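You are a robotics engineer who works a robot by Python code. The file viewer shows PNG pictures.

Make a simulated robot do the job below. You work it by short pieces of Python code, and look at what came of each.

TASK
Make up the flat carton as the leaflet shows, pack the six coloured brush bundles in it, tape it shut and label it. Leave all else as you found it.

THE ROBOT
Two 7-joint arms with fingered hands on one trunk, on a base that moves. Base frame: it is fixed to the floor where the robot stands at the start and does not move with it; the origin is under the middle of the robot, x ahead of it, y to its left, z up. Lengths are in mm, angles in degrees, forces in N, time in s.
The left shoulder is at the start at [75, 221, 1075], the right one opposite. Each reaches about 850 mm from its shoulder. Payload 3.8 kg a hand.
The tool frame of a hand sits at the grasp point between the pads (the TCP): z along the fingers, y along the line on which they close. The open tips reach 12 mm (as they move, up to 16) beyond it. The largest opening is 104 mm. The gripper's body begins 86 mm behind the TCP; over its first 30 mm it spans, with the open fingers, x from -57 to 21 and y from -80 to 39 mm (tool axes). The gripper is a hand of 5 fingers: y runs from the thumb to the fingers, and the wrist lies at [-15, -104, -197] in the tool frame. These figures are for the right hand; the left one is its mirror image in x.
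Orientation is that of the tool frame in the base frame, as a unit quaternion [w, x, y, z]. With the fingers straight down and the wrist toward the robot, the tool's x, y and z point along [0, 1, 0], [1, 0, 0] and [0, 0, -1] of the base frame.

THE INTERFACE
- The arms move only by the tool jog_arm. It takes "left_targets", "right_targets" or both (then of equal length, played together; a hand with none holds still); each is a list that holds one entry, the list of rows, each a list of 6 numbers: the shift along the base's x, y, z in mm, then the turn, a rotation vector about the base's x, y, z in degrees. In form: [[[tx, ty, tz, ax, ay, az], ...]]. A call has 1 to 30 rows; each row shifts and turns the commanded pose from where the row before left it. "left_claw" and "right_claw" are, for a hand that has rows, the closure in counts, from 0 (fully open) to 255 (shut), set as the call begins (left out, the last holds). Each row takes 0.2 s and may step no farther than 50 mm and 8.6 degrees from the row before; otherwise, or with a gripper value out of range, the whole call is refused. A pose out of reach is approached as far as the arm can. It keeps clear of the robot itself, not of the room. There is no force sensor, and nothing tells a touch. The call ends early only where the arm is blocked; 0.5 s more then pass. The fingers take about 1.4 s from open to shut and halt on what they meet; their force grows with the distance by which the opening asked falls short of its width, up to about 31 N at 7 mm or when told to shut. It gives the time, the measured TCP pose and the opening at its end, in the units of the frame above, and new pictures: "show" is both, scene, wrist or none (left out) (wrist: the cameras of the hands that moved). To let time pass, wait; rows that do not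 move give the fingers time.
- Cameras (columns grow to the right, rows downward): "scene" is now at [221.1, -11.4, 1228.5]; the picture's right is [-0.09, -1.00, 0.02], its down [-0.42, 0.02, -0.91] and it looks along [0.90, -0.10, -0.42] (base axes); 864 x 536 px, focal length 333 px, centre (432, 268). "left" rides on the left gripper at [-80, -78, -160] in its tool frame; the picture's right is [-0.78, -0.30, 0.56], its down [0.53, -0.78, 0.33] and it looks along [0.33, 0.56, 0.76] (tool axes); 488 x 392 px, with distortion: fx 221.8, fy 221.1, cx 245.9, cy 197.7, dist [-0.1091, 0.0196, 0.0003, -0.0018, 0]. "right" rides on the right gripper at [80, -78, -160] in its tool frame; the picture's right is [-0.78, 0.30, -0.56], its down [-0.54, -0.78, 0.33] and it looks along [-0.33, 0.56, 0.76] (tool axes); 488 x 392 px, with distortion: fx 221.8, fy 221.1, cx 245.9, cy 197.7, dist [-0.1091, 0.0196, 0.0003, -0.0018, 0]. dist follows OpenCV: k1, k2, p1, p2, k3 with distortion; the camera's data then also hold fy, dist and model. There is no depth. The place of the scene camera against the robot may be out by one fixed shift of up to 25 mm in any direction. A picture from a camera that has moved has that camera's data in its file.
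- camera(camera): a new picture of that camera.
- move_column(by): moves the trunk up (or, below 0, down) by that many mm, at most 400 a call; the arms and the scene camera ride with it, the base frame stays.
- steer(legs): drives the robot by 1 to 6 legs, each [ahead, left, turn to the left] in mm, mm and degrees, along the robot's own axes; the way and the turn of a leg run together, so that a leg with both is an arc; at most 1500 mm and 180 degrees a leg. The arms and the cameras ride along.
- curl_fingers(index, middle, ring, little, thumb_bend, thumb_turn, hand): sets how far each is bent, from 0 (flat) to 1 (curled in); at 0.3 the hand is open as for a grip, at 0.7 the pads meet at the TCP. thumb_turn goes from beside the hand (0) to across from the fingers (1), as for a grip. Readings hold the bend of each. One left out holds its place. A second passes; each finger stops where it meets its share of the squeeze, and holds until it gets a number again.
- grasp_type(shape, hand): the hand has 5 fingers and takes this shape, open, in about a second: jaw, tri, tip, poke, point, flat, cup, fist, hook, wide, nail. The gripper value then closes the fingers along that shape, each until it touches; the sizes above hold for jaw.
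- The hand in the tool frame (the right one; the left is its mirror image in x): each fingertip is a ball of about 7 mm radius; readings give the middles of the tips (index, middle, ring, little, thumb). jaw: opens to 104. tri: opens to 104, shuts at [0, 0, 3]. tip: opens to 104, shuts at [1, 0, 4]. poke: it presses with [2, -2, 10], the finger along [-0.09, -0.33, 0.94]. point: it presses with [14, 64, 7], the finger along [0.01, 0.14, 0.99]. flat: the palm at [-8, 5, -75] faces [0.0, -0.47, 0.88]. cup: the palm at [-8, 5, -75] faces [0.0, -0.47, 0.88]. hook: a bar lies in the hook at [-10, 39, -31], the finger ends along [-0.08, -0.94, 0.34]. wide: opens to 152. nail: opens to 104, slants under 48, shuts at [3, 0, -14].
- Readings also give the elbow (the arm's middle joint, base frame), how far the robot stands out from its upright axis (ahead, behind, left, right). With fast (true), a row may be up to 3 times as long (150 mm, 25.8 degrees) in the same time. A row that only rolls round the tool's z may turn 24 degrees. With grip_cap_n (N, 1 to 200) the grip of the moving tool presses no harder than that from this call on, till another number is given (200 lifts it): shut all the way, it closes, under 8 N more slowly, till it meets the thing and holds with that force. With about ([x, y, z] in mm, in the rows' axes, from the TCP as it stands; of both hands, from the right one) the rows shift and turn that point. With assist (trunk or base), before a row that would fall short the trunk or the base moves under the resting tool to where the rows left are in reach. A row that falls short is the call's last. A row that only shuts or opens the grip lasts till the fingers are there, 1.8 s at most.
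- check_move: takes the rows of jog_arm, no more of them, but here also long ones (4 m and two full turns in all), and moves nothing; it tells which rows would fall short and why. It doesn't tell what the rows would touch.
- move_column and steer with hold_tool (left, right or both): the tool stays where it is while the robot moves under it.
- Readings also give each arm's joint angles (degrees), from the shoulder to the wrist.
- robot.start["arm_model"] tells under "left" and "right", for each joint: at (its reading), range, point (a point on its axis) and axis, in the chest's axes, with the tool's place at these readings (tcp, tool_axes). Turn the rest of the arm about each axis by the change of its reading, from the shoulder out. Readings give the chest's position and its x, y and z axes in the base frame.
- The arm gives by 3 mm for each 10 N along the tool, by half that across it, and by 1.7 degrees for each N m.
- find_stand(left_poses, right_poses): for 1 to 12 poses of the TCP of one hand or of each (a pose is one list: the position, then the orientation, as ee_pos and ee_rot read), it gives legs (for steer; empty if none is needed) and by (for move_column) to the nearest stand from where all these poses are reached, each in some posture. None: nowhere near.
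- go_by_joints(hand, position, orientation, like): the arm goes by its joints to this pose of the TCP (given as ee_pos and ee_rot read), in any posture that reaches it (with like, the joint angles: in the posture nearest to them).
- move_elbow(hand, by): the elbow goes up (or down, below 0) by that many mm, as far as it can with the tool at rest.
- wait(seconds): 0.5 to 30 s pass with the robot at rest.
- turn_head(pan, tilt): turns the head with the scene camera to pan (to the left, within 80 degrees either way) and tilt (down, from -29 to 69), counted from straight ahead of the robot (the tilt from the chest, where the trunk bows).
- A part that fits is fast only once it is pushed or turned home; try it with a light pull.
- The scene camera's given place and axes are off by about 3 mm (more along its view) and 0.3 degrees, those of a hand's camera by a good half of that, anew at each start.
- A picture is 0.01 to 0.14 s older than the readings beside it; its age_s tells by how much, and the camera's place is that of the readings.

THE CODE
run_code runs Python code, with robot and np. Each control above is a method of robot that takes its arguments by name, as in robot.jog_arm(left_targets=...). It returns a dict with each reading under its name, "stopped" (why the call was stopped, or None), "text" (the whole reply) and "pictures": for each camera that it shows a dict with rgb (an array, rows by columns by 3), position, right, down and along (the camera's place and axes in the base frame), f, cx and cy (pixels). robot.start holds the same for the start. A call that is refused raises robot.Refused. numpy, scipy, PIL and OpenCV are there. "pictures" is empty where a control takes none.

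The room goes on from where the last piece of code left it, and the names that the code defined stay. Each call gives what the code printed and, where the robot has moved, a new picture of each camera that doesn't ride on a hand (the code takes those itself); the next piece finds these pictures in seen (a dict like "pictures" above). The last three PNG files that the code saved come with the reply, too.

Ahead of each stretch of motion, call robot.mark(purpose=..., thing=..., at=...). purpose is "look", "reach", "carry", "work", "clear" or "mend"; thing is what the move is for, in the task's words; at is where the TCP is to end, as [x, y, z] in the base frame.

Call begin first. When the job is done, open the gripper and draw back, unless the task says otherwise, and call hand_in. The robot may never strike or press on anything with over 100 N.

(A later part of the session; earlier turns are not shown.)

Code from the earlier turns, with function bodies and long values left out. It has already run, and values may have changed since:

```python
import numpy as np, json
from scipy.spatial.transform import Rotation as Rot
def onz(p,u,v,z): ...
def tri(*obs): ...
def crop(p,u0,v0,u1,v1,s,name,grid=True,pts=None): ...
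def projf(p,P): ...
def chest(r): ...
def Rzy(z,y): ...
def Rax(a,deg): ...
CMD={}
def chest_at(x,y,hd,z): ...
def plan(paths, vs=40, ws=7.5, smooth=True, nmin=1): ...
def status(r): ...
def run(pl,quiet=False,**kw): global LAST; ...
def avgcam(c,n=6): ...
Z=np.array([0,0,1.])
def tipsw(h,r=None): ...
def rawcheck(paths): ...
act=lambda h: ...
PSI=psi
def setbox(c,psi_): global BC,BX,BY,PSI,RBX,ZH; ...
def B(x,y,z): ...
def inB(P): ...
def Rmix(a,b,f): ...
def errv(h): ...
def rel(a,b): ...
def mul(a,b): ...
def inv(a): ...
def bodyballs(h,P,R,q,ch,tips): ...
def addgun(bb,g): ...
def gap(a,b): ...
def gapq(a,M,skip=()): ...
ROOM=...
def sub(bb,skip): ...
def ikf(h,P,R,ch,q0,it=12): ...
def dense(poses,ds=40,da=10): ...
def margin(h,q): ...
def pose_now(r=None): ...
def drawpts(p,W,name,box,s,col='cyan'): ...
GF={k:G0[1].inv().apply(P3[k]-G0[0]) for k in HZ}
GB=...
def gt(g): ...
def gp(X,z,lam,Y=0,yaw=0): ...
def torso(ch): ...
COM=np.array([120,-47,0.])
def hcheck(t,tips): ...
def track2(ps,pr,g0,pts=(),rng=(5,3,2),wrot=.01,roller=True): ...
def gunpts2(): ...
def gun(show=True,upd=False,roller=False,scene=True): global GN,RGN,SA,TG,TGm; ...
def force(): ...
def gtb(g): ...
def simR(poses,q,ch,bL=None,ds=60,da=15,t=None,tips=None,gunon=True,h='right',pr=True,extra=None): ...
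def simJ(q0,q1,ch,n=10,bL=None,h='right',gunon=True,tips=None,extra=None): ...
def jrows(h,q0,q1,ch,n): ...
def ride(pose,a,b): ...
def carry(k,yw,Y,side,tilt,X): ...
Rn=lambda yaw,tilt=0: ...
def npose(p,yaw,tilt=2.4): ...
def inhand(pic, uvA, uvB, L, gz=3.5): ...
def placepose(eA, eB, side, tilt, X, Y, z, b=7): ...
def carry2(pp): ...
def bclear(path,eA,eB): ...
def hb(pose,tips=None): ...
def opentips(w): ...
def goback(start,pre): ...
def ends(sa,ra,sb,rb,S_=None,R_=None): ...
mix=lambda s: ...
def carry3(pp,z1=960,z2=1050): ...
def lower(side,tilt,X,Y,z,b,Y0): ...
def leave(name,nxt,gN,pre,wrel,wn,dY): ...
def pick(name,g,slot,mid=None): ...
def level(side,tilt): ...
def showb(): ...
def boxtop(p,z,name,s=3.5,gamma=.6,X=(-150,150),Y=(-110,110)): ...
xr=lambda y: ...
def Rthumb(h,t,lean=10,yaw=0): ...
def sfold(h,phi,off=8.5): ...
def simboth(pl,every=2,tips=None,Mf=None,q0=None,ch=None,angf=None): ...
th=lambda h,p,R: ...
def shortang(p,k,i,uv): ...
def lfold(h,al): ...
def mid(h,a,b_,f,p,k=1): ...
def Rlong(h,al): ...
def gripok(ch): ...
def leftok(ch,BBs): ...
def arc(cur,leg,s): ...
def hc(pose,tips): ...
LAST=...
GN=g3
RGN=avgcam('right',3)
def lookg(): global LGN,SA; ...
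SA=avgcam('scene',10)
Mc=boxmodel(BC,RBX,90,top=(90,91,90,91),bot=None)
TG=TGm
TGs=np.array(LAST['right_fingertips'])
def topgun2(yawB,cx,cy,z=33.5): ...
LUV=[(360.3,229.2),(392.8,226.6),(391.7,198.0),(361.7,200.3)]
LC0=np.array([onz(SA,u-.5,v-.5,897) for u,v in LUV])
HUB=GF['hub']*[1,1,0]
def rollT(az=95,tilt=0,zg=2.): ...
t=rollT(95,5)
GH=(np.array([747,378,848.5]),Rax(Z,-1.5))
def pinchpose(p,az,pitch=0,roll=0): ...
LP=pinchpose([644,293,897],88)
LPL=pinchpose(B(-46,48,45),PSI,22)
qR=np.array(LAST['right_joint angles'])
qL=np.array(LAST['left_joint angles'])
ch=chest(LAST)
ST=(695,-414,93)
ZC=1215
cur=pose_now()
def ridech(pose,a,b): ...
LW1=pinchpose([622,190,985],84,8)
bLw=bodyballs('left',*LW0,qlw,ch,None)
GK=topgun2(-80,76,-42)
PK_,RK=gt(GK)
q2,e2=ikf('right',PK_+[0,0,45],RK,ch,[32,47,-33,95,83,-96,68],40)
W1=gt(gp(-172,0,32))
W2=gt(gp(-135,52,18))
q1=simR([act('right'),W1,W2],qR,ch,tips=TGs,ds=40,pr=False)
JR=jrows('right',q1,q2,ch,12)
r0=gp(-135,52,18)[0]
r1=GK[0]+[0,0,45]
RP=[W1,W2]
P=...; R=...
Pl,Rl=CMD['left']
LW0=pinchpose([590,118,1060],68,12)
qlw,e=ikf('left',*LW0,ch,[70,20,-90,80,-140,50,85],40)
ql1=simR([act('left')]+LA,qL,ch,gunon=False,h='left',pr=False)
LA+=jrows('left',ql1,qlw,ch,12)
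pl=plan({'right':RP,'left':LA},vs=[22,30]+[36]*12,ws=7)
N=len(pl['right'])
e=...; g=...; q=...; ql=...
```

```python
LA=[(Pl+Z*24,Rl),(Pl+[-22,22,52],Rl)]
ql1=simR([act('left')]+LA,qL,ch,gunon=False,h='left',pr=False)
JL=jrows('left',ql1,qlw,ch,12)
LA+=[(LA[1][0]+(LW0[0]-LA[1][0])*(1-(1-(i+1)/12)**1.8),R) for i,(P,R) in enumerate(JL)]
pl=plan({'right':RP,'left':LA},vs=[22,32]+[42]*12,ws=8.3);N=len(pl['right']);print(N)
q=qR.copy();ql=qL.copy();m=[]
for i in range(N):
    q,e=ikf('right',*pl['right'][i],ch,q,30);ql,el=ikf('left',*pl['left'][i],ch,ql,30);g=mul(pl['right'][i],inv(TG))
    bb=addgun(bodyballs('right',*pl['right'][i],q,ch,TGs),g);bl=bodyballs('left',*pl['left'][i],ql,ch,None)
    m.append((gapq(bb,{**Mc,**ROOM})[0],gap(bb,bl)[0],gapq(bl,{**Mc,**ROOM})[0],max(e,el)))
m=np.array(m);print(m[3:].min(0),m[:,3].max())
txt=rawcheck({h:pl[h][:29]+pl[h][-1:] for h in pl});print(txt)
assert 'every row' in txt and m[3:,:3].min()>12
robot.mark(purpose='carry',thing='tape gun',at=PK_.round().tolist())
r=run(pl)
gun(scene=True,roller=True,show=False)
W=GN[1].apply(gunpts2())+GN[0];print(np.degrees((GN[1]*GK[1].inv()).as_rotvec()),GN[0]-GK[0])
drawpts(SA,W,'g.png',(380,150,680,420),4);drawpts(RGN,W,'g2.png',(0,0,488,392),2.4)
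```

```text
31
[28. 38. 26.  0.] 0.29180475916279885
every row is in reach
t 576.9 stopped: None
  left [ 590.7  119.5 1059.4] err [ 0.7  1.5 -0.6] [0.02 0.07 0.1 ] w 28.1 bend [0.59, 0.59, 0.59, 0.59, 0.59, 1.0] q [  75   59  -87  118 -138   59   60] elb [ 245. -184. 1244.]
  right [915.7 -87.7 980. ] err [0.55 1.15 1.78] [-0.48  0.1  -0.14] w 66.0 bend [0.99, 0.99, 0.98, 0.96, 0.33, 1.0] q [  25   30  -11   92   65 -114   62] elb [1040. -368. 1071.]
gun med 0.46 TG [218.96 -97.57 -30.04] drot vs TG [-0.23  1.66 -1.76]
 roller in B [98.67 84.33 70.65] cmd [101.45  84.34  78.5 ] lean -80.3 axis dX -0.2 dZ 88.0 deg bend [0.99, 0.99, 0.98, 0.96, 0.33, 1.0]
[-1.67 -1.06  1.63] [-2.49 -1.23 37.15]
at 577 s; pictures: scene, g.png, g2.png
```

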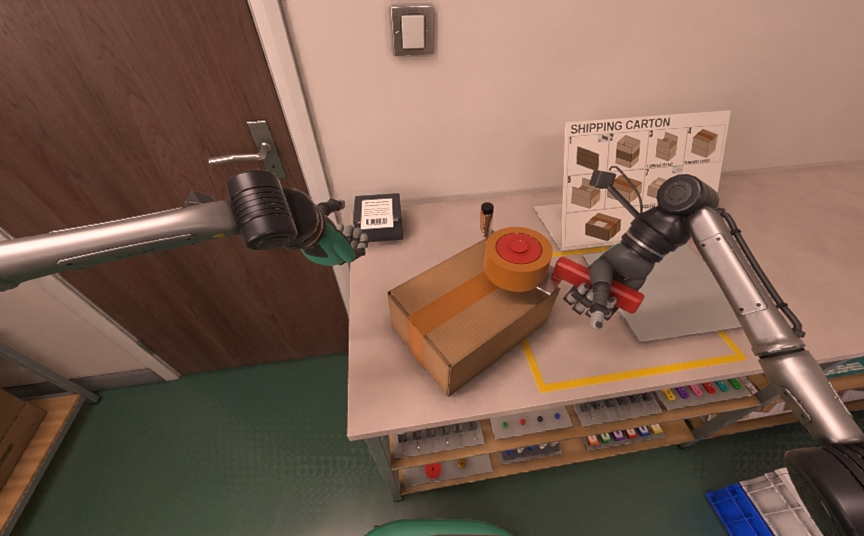

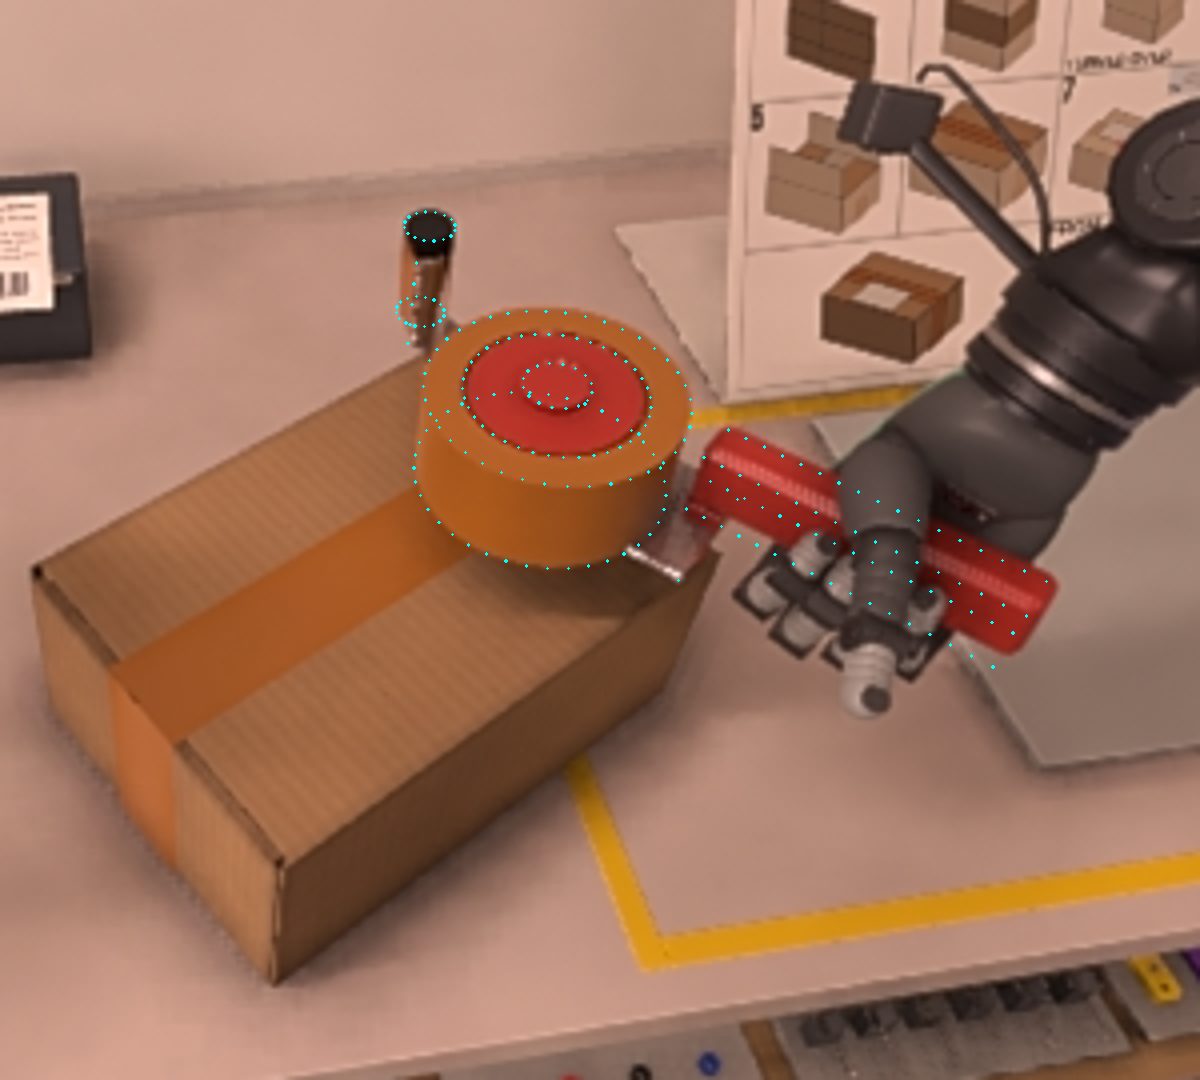

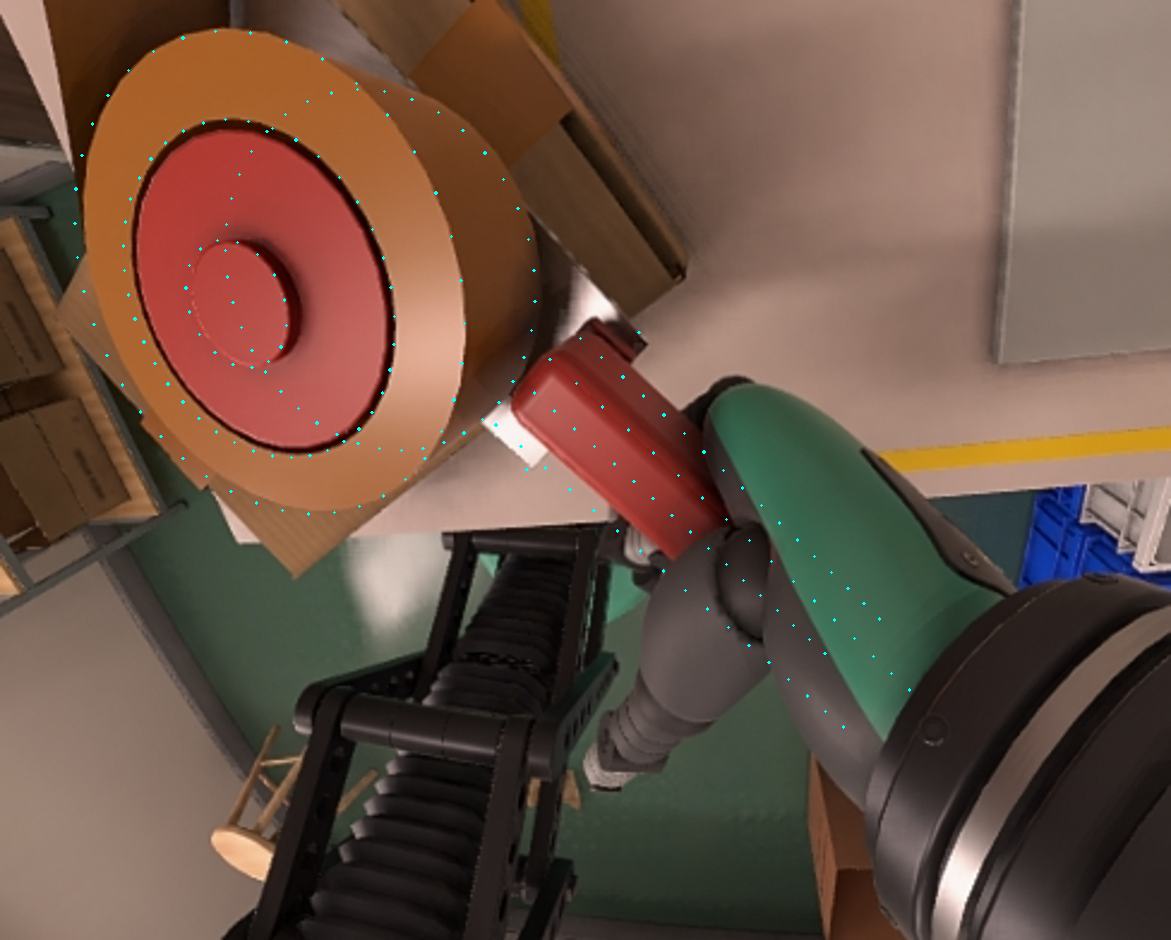

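```python
RGN=avgcam('right',10)
crop(RGN,185,0,295,125,9,'c.png')
W=np.array([B(133,y,z) for y in(-24,24,-92) for z in(4,-20,-40,-58,-80,-110)]);print(np.round(projf(RGN,W),1).reshape(3,6,2).tolist());print(inB(np.array(RGN['position'])))
```

```text
[[[234.0, 46.7], [240.1, 52.1], [244.2, 55.8], [247.4, 58.6], [250.7, 61.6], [254.5, 65.0]], [[196.5, -3.1], [206.8, 7.5], [213.8, 14.9], [219.2, 20.5], [224.8, 26.4], [231.2, 33.2]], [[283.3, 115.5], [283.9, 113.6], [284.3, 112.3], [284.7, 111.3], [285.0, 110.2], [285.4, 109.0]]]
[[145.39 -82.88 203.79]]
at 577 s; pictures: c.png
```

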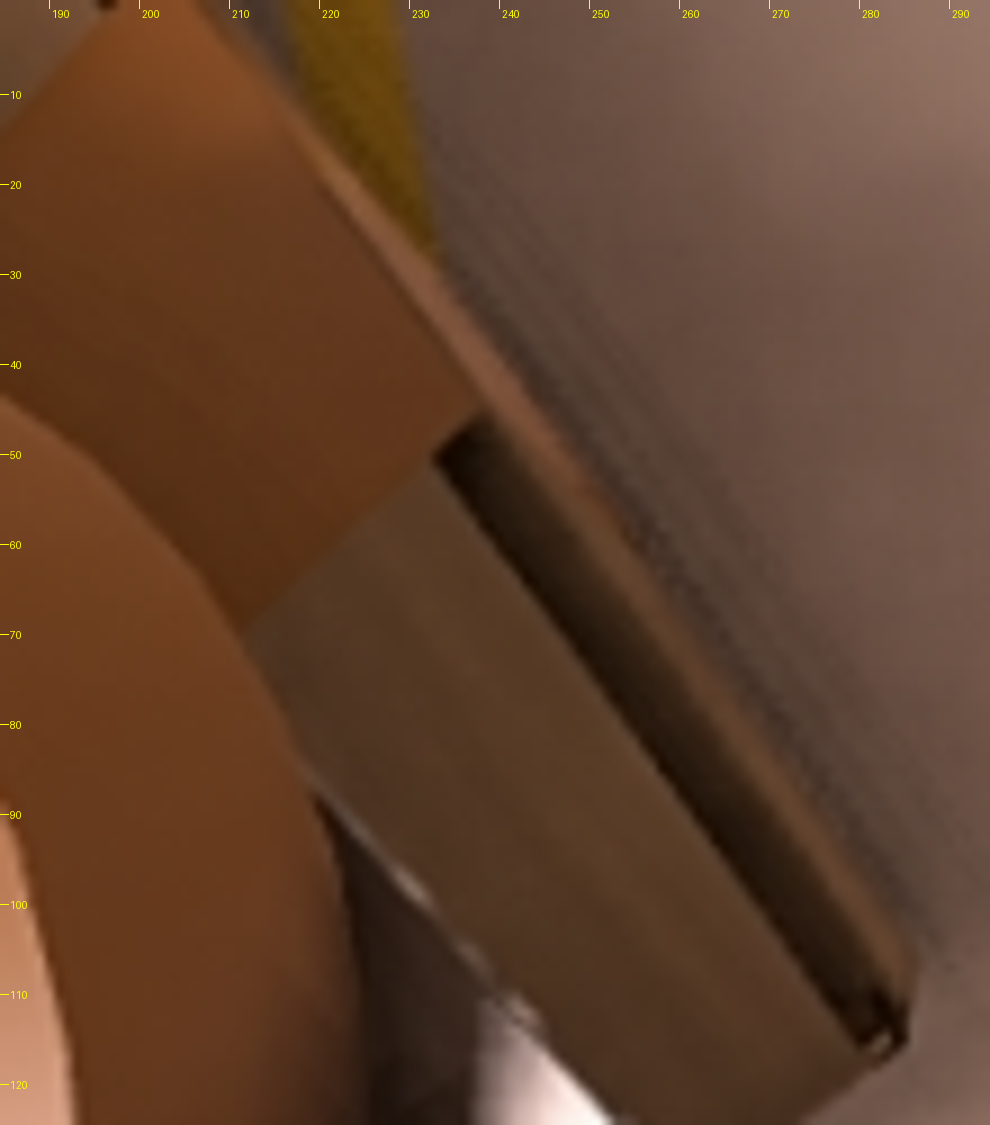

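```python
a=act('right');g2,med=track2(SA,RGN,GN,rng=(3,2,1.5),roller=True);print(med,inB(g2[0]),np.degrees((g2[1]*GK[1].inv()).as_rotvec()))
gun(scene=False,show=False);print(np.degrees((GN[1]*GK[1].inv()).as_rotvec()))
gm=((g2[0]+GN[0])/2,Rmix(g2[1],GN[1],.5));TG=rel(gm,a);TGm=TG
bias=errv('right').copy();Rbias=a[1]*CMD['right'][1].inv();e0=bias.copy();er0=Rbias
GK=topgun2(-81,74,-41)
path=[gtb((GK[0]+[0,0,7],GK[1])),gtb((GK[0]+[0,0,-1.5],GK[1]))]
print(rawcheck({'right':path}));simR(path,np.array(LAST['right_joint angles']),chest(LAST),tips=TGs)
robot.mark(purpose='carry',thing='tape gun',at=path[-1][0].round().tolist())
r=run(plan({'right':path},vs=[11,3],ws=3));force()
SA=avgcam('scene',4);RGN=avgcam('right',3);a=act('right')
g3,med=track2(SA,RGN,mul(a,inv(TG)),rng=(4,3,2,1.5),roller=True);print(med,inB(g3[0]),np.degrees((g3[1]*GK[1].inv()).as_rotvec()))
W=g3[1].apply(gunpts2())+g3[0]
drawpts(SA,W,'g.png',(440,190,660,380),5.5);drawpts(RGN,W,'g2.png',(0,0,400,300),2.5)
```

```text
0.28683746545283134 [[99.62 84.33 70.2 ]] [-1.31 -3.07  1.86]
gun med 0.29 TG [218.97 -97.26 -28.81] drot vs TG [-2.92  2.02 -0.12]
 roller in B [103.78  82.69  72.6 ] cmd [101.45  84.34  78.5 ] lean -76.7 axis dX -2.9 dZ 86.5 deg bend [0.99, 0.99, 0.98, 0.96, 0.33, 1.0]
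[-0.38 -3.45 -0.01]
every row is in reach

[905. -89. 941.] [  20   28  -11   90   64 -107   58] 0.0 (5, 'plate', 't0') (117, 'f2', 'bench')  173 
[905. -89. 932.] [  20   28  -11   89   63 -106   57] 0.1 (-3, 'plate', 't2') (108, 'f2', 'bench')  172 
t 578.8 stopped: None
  left [ 590.7  119.6 1059.4] err [ 0.7  1.6 -0.6] [0.02 0.07 0.1 ] w 28.1 bend [0.59, 0.59, 0.59, 0.59, 0.59, 1.0] q [  75   59  -88  118 -138   59   60] elb [ 248. -181. 1246.]
  right [907.4 -88.4 934.3] err [2.27 0.52 1.9 ] [-0.19 -0.05 -0.25] w 66.3 bend [0.99, 0.99, 0.98, 0.96, 0.33, 1.0] q [  22   33  -17   89   69 -102   60] elb [1049. -386. 1070.]
 give: lin(B) [ 1.3 -1.3  0.1] rot(B) [ 0.19 -0.26 -0.11] -> Nm [ 0.11 -0.15 -0.07]
0.28760931243335697 [[99.53 84.1  29.62]] [-0.74 -0.42  0.75]
at 579 s; pictures: scene, g.png, g2.png
```

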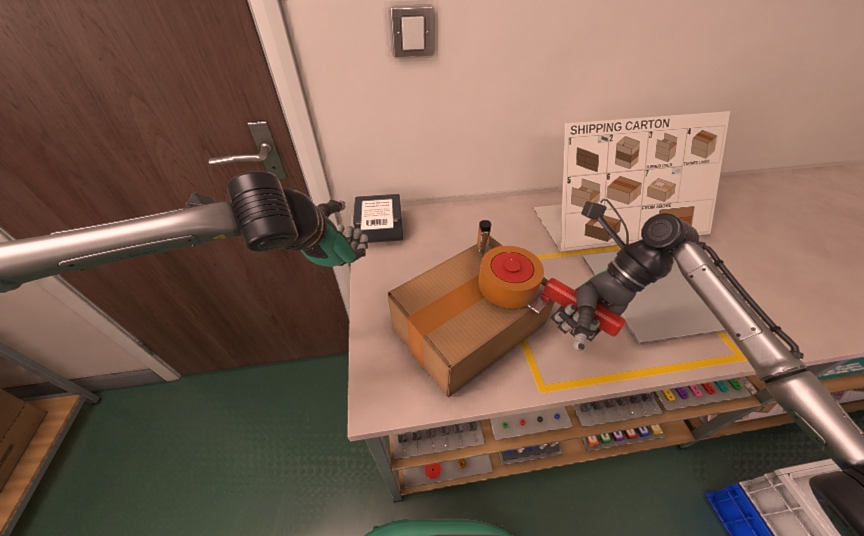

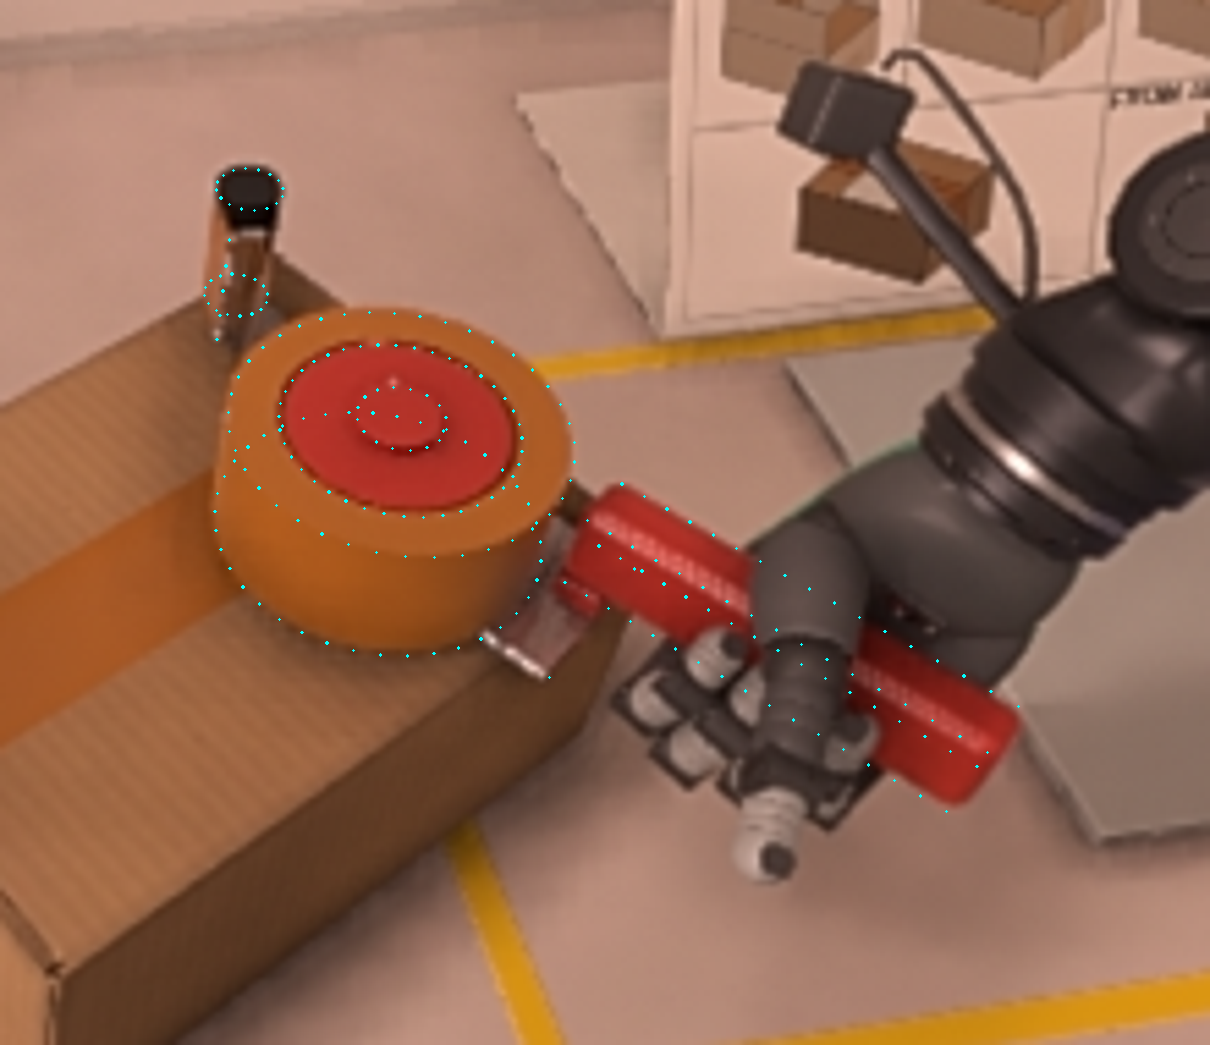

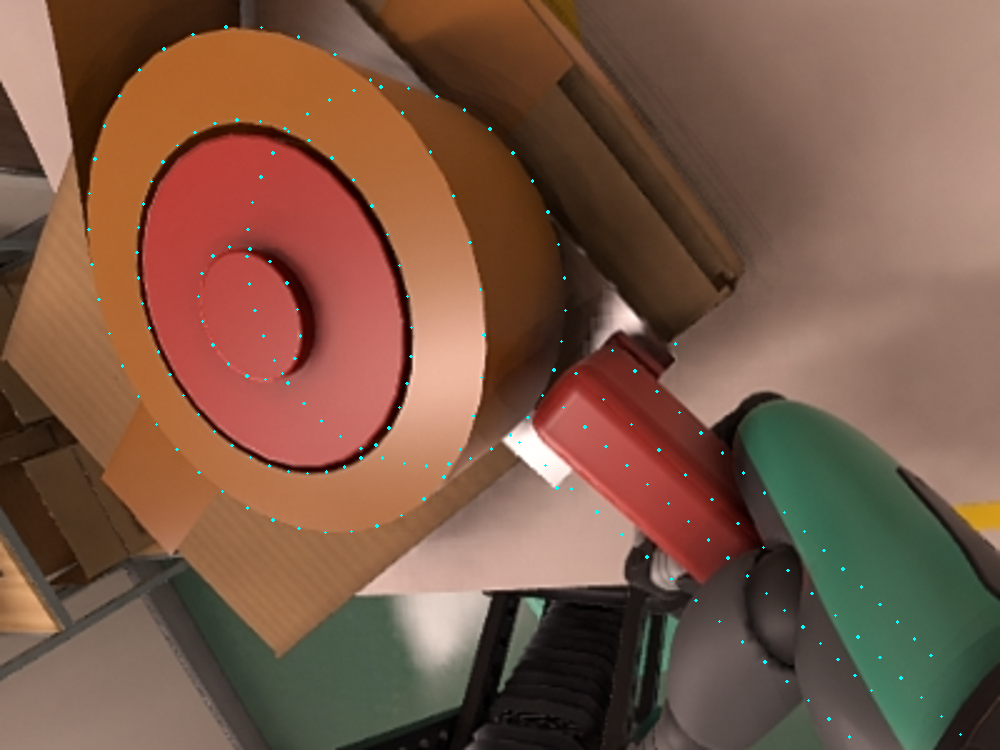

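```python
for nm,s_,l_ in [('plate corner',(538.6,312.4),(221.9,194.3)),('box near-left top',(450.3,366.0),(110.7,262))]:
    X_,rr=tri((SA,*s_),(RGN,*l_));print(nm,inB(X_).round(1),rr)
print(inB(g3[1].apply(GF['plate'])+g3[0]),inB(g3[1].apply(COM)+g3[0]))
```

```text
plate corner [[  56.  -107.     5.6]] [0.5, 0.5]
box near-left top [[-127.3  -92.7    0.7]] [1.2, 1.2]
[[  56.33 -107.84    5.91]] [[ 73.53 -42.11  31.46]]
at 579 s; pictures: none, as the robot has not moved
```

```python
robot.mark(purpose='clear',thing='tape gun',at=CMD['right'][0].round().tolist())
r=robot.grasp_type(shape='wide',hand='right');LAST=r;status(r);print(r['right_fingertips'])
SA=avgcam('scene',4);RGN=avgcam('right',3)
g4,med=track2(SA,RGN,g3,rng=(4,3,2,1.5),roller=True);print(med,inB(g4[0]),np.degrees((g4[1]*GK[1].inv()).as_rotvec()))
W=g4[1].apply(gunpts2())+g4[0]
drawpts(SA,W,'g.png',(440,190,680,400),5);drawpts(RGN,W,'g2.png',(0,0,488,392),2.2)
```

```text
t 579.7 stopped: None
  left [ 590.6  119.4 1059.5] err [ 0.6  1.4 -0.5] [0.02 0.07 0.1 ] w 28.1 bend [0.59, 0.59, 0.59, 0.59, 0.59, 1.0] q [  75   59  -88  118 -138   59   60] elb [ 248. -181. 1246.]
  right [906.6 -88.  935.1] err [1.47 0.92 2.7 ] [-0.19 -0.05 -0.25] w 148.2 bend [0.18, 0.18, 0.2, 0.14, 0.0, 1.0] q [  22   33  -17   88   69 -102   60] elb [1049. -383. 1076.]
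[[6.3, 78.0, -11.1], [-11.2, 78.9, -11.3], [-28.7, 74.2, -12.5], [-44.8, 68.2, -27.8], [-1.9, -81.8, -13.8]]
0.2715716959408775 [[97.54 84.73 29.73]] [-0.92 -0.28  0.73]
at 580 s; pictures: scene, g.png, g2.png
```

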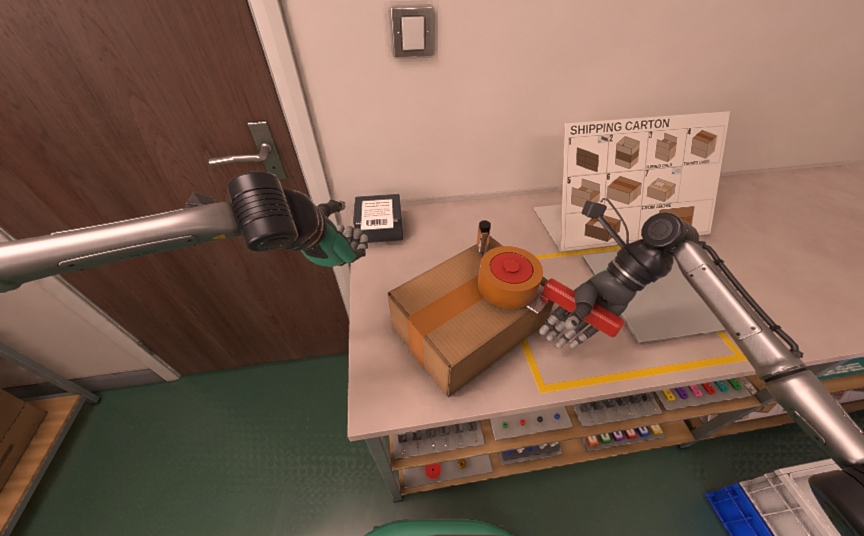

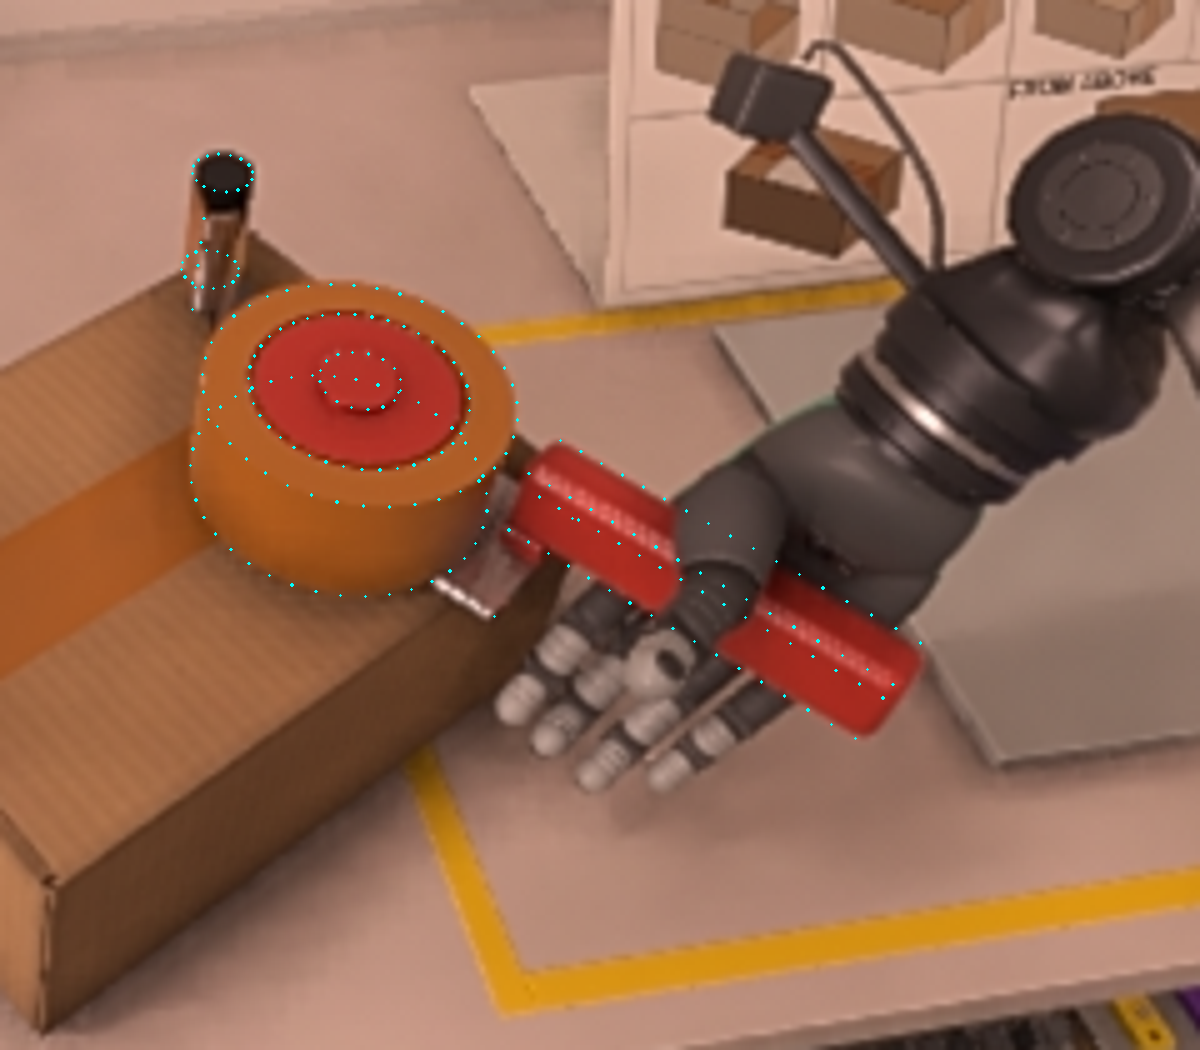

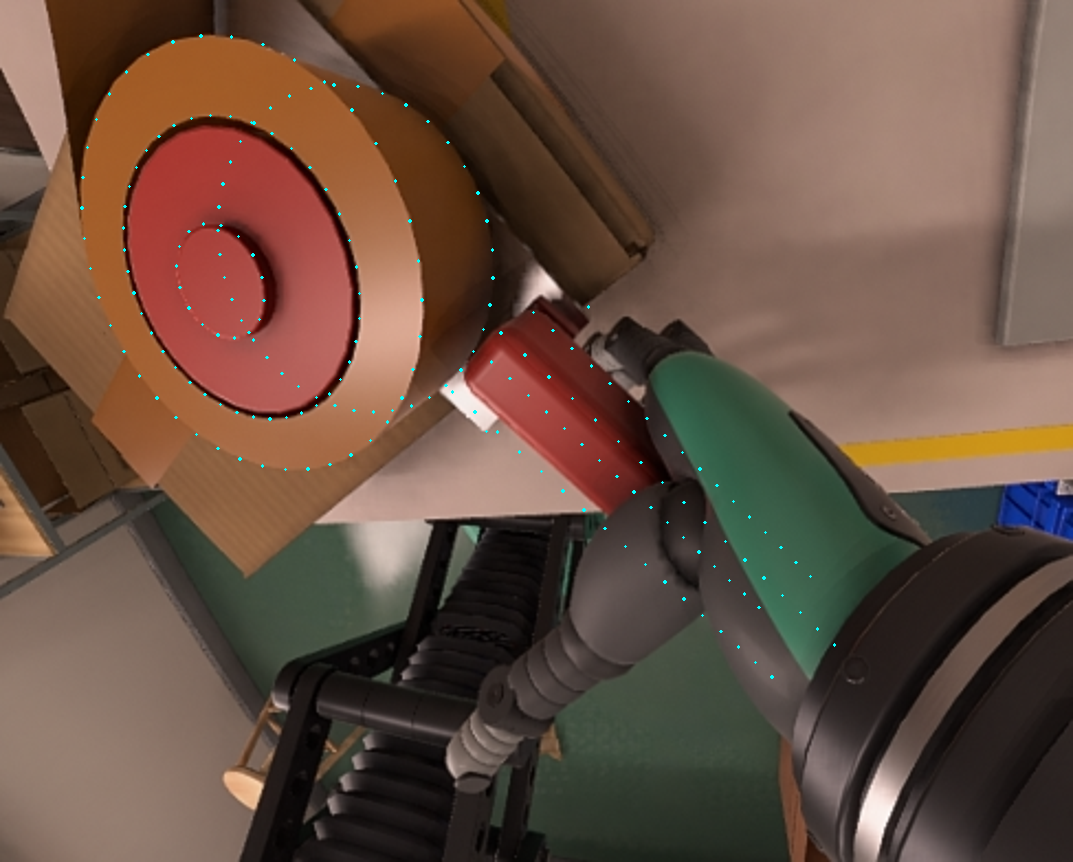

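```python
yaw4=np.degrees(np.arctan2(*g4[1].apply([1,0,0])[1::-1]));GP=(np.array([*g4[0][:2],ZH+32.5]),Rax(Z,yaw4-.3));GPB=(GP[1].apply(GB[0])+GP[0],GB[1],GB[2]);print(GP[0],yaw4)
WT=np.array([[6.3,84,-14],[-11.2,85,-14],[-28.7,80,-15],[-44.8,72,-30],[-1.9,-84,-14.]])
t0=rel(GP,CMD['right']);t1=rollT(100,3,1.0);print(t0[0],t1[0])
def sw(f,p): return mul(GP,(np.array(p,float),Rmix(t0[1],t1[1],f)))
SWP=[sw(.1,t0[0]+[2,34,8]),sw(.35,[222,-38,30]),sw(.65,[185,-48,72]),sw(.92,[125,-59,72]),sw(1,t1[0]+[0,0,48])]
ch=chest(LAST);q=np.array(LAST['right_joint angles'])
pl=plan({'right':SWP},vs=[18,28,30,30,22],ws=6)
for P,R in pl['right']+[mul(GP,t1)]:
    q,e=ikf('right',P,R,ch,q,30);bb=bodyballs('right',P,R,q,ch,WT);print(rel(GP,(P,R))[0].round(),q.round().astype(int),round(e),gap(bb,GPB),hcheck(rel(GP,(P,R)),WT),gapq(bb,{**Mc,**ROOM}),inB(P+R.apply([80,-78,-160]))[0].round())
print(rawcheck({'right':pl['right']+[mul(GP,t1)]}))
```

```text
[856.82 145.7  964.05] -54.07234035922684
[218.85 -97.41 -31.65] [106.99 -62.14   1.  ]
[220. -78. -29.] [  23   34  -17   88   67 -101   58] 0 (0, 'f0', 'handle') {'f0': 3, 'f1': 5, 'f2': 6, 'f3': 6, 'palm': 7} (12, 'f0', 'w0') [150. -86. 164.]
[221. -63. -24.] [  25   36  -18   88   65 -101   58] 0 (12, 'f0', 'handle') {'f0': 17, 'f1': 18, 'f2': 19, 'f3': 20, 'palm': 21} (10, 'f0', 'w0') [155. -85. 175.]
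[222. -52. -10.] [  25   37  -18   93   63 -101   59] 0 (23, 'f1', 'handle') {} (11, 'f0', 'w0') [149. -86. 197.]
[224. -43.  12.] [  26   39  -18   98   60 -102   62] 0 (37, 'f3', 'handle') {} (19, 'f0', 'w0') [140. -87. 225.]
[222. -38.  31.] [  28   41  -19  102   57 -103   64] 0 (46, 'f0', 'handle') {} (32, 'f0', 'w0') [127. -85. 248.]
[215. -38.  47.] [  30   41  -21  106   53 -104   67] 0 (51, 'f0', 'handle') {} (48, 'f0', 'w0') [107. -79. 267.]
[204. -42.  62.] [  33   40  -24  110   48 -106   70] 0 (57, 'f0', 'handle') {} (66, 'f0', 't0') [ 82. -71. 282.]
[191. -46.  71.] [  35   39  -28  112   43 -107   73] 0 (64, 'f0', 'roll') {} (79, 'f0', 't0') [ 56. -60. 290.]
[176. -50.  72.] [  38   38  -33  113   37 -108   75] 0 (61, 'f0', 'roll') {} (87, 'f0', 't0') [ 32. -47. 287.]
[157. -54.  72.] [  41   35  -39  113   30 -108   76] 0 (60, 'f0', 'roll') {} (93, 'f0', 't0') [  6. -29. 282.]
[136. -57.  72.] [  44   32  -45  112   23 -109   78] 0 (60, 'f0', 'roll') {} (100, 'f0', 't0') [-18. -11. 275.]
[120. -60.  69.] [  46   29  -49  110   17 -109   79] 0 (62, 'f0', 'roll') {} (104, 'f0', 't0') [-39.   4. 265.]
[107. -62.  49.] [  46   27  -54  107   11 -107   81] 0 (44, 'th', 'roll') {} (79, 'th', 't0') [-54.  16. 237.]
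[107. -62.   1.] [  42   28  -57  104    9 -101   83] 0 (20, 'f0', 'roll') {} (31, 'th', 't0') [-54.  16. 189.]
every row is in reach
at 580 s; pictures: scene
```

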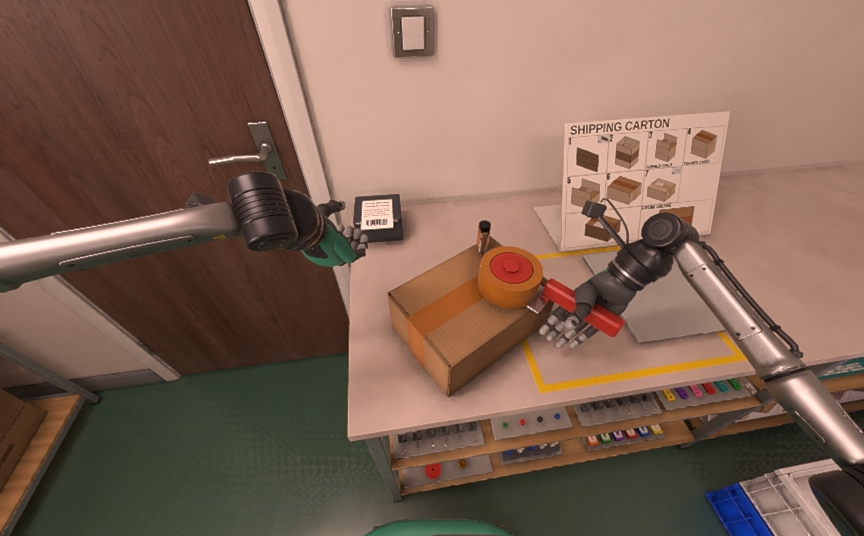

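```python
p1=[sw(.03,t0[0]+[3,30,5]),sw(.06,t0[0]+[6,64,24])]
for P,R in dense([CMD['right']]+p1,15,8):
    bb=hb((P,R),WT);print(gap(bb,GPB),gapq(bb,{**Mc,**ROOM}))
robot.mark(purpose='reach',thing='tape gun',at=mul(GP,t1)[0].round().tolist())
r=run(plan({'right':p1},vs=[16,24],ws=6))
RGN=avgcam('right',8);print(inB(np.array(RGN['position'])))
W=np.array([B(133,y,z) for y in(-24,24) for z in(4,-58,-110)]);u=np.array(projf(RGN,W));print(u.round())
c=u.mean(0);crop(RGN,int(c[0]-60),max(0,int(c[1]-55)),int(c[0]+70),max(0,int(c[1]-55))+125,9,'c.png')
```

```text
(-15, 'palm', 'handle') (14, 'f0', 'w0')
(-5, 'f0', 'handle') (13, 'f0', 'w0')
(2, 'f0', 'handle') (13, 'f0', 'w0')
(10, 'f0', 'handle') (12, 'f0', 'w0')
(20, 'f0', 'handle') (11, 'f0', 'w0')
(32, 'f0', 'handle') (11, 'f0', 'w0')
(43, 'f1', 'handle') (16, 'f0', 'w0')
t 581.0 stopped: None
  left [ 590.7  119.4 1059.5] err [ 0.7  1.4 -0.5] [0.02 0.07 0.1 ] w 28.1 bend [0.59, 0.59, 0.59, 0.59, 0.59, 1.0] q [  75   59  -88  118 -138   59   60] elb [ 248. -181. 1246.]
  right [962.  -56.  957.6] err [1.36 0.52 1.2 ] [ 0.03 -0.04 -0.02] w 150.7 bend [0.14, 0.16, 0.13, 0.0, 0.0, 1.0] q [  30   35  -17   80   68 -104   54] elb [1067. -356. 1095.]
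[[196.   -85.51 187.14]]
[[183. 103.]
 [209. 105.]
 [222. 106.]
 [146.  57.]
 [180.  69.]
 [199.  76.]]
at 581 s; pictures: scene, c.png
```

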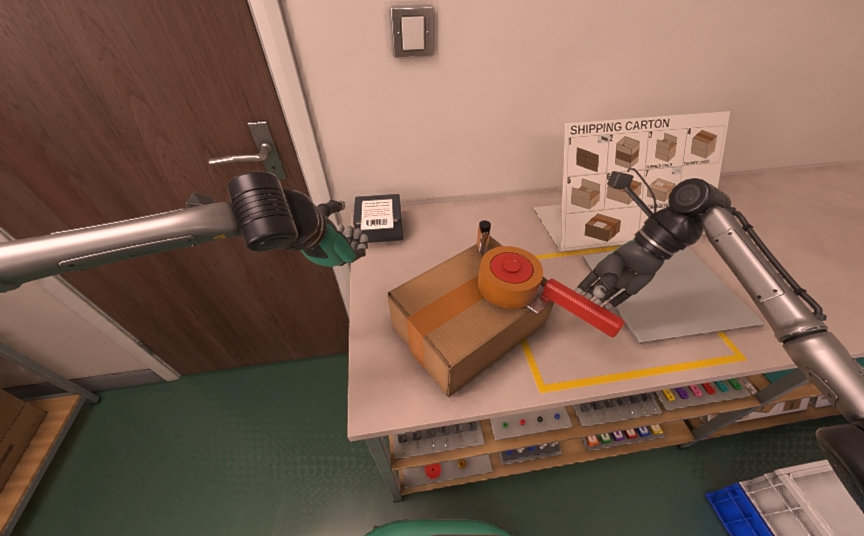

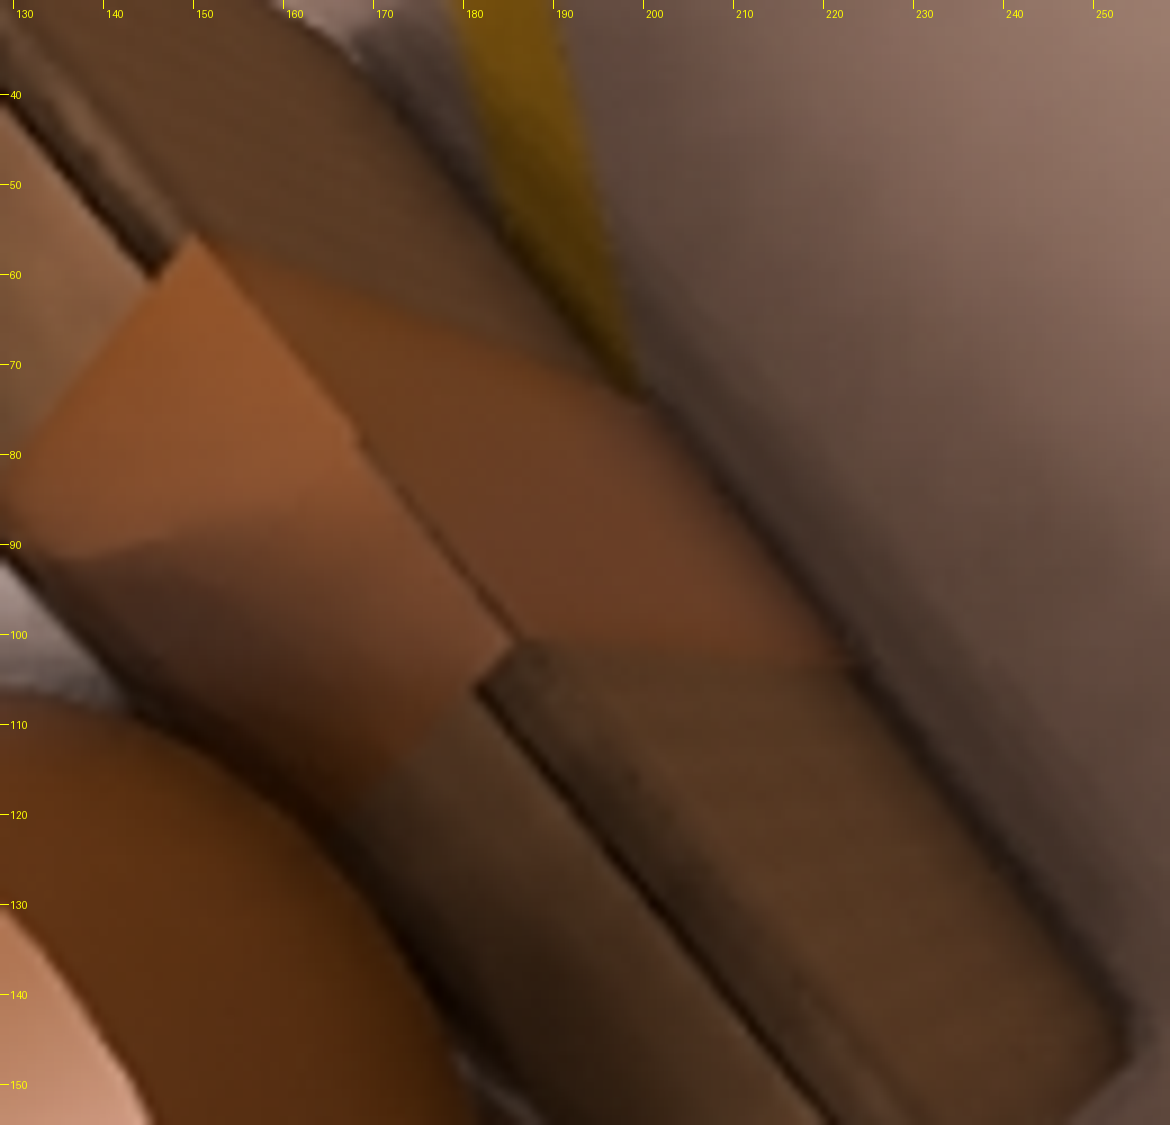

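```python
SWP=[sw(.3,[222,-30,32]),sw(.62,[188,-44,62]),sw(.92,[128,-58,62]),sw(1,t1[0]+[0,0,36])]
pl=plan({'right':SWP},vs=[28,30,30,20],ws=6.5);WT=np.array(LAST['right_fingertips']);print(WT)
print([(gap(hb(p,WT),GPB)[0],gapq(hb(p,WT),Mc)[0]) for p in pl['right']]);print(rawcheck(pl))
r=run(pl)
SA=avgcam('scene',4);RGN=avgcam('right',3)
g5,med=track2(SA,RGN,GP,rng=(4,3,2,1.5),roller=True);print(med,g5[0]-GP[0],np.degrees((g5[1]*GP[1].inv()).as_rotvec()))
W=GP[1].apply(gunpts2())+GP[0]
drawpts(SA,W,'g.png',(420,160,680,380),4.5);drawpts(RGN,W,'g2.png',(0,0,488,392),2.4)
print('tips in gun',(GP[1].inv().apply(tipsw('right')-GP[0])-HUB).round(1))
```

```text
[[  5.9  83.1 -13.9]
 [-10.7  83.3 -13.2]
 [-27.3  83.6 -16.7]
 [-45.6  77.9 -38.4]
 [ -0.2 -83.4 -15.1]]
[(45, 22), (47, 28), (52, 39), (55, 51), (57, 63), (60, 72), (55, 78), (54, 84), (54, 92), (52, 91), (36, 69)]
every row is in reach

t 583.8 stopped: None
  left [ 590.5  119.3 1059.6] err [ 0.5  1.3 -0.4] [0.1  0.06 0.11] w 28.1 bend [0.59, 0.59, 0.59, 0.59, 0.59, 1.0] q [  75   59  -88  118 -138   59   60] elb [ 248. -181. 1246.]
  right [ 868.2   24.  1002.7] err [-0.43  1.46  1.65] [0.05 0.21 0.07] w 150.7 bend [0.14, 0.16, 0.13, 0.0, 0.0, 1.0] q [  46   28  -56  106   12 -106   82] elb [1030. -292. 1115.]
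0.34581821739003127 [ 3.02  1.35 -7.01] [-2.59  1.22 -0.56]
tips in gun [[-21.6  80.5  56.7]
 [ -5.3  83.6  56. ]
 [ 11.1  86.7  59.5]
 [ 30.3  83.2  80.8]
 [ 13.5 -82.2  49.5]]
at 584 s; pictures: scene, g.png, g2.png
```

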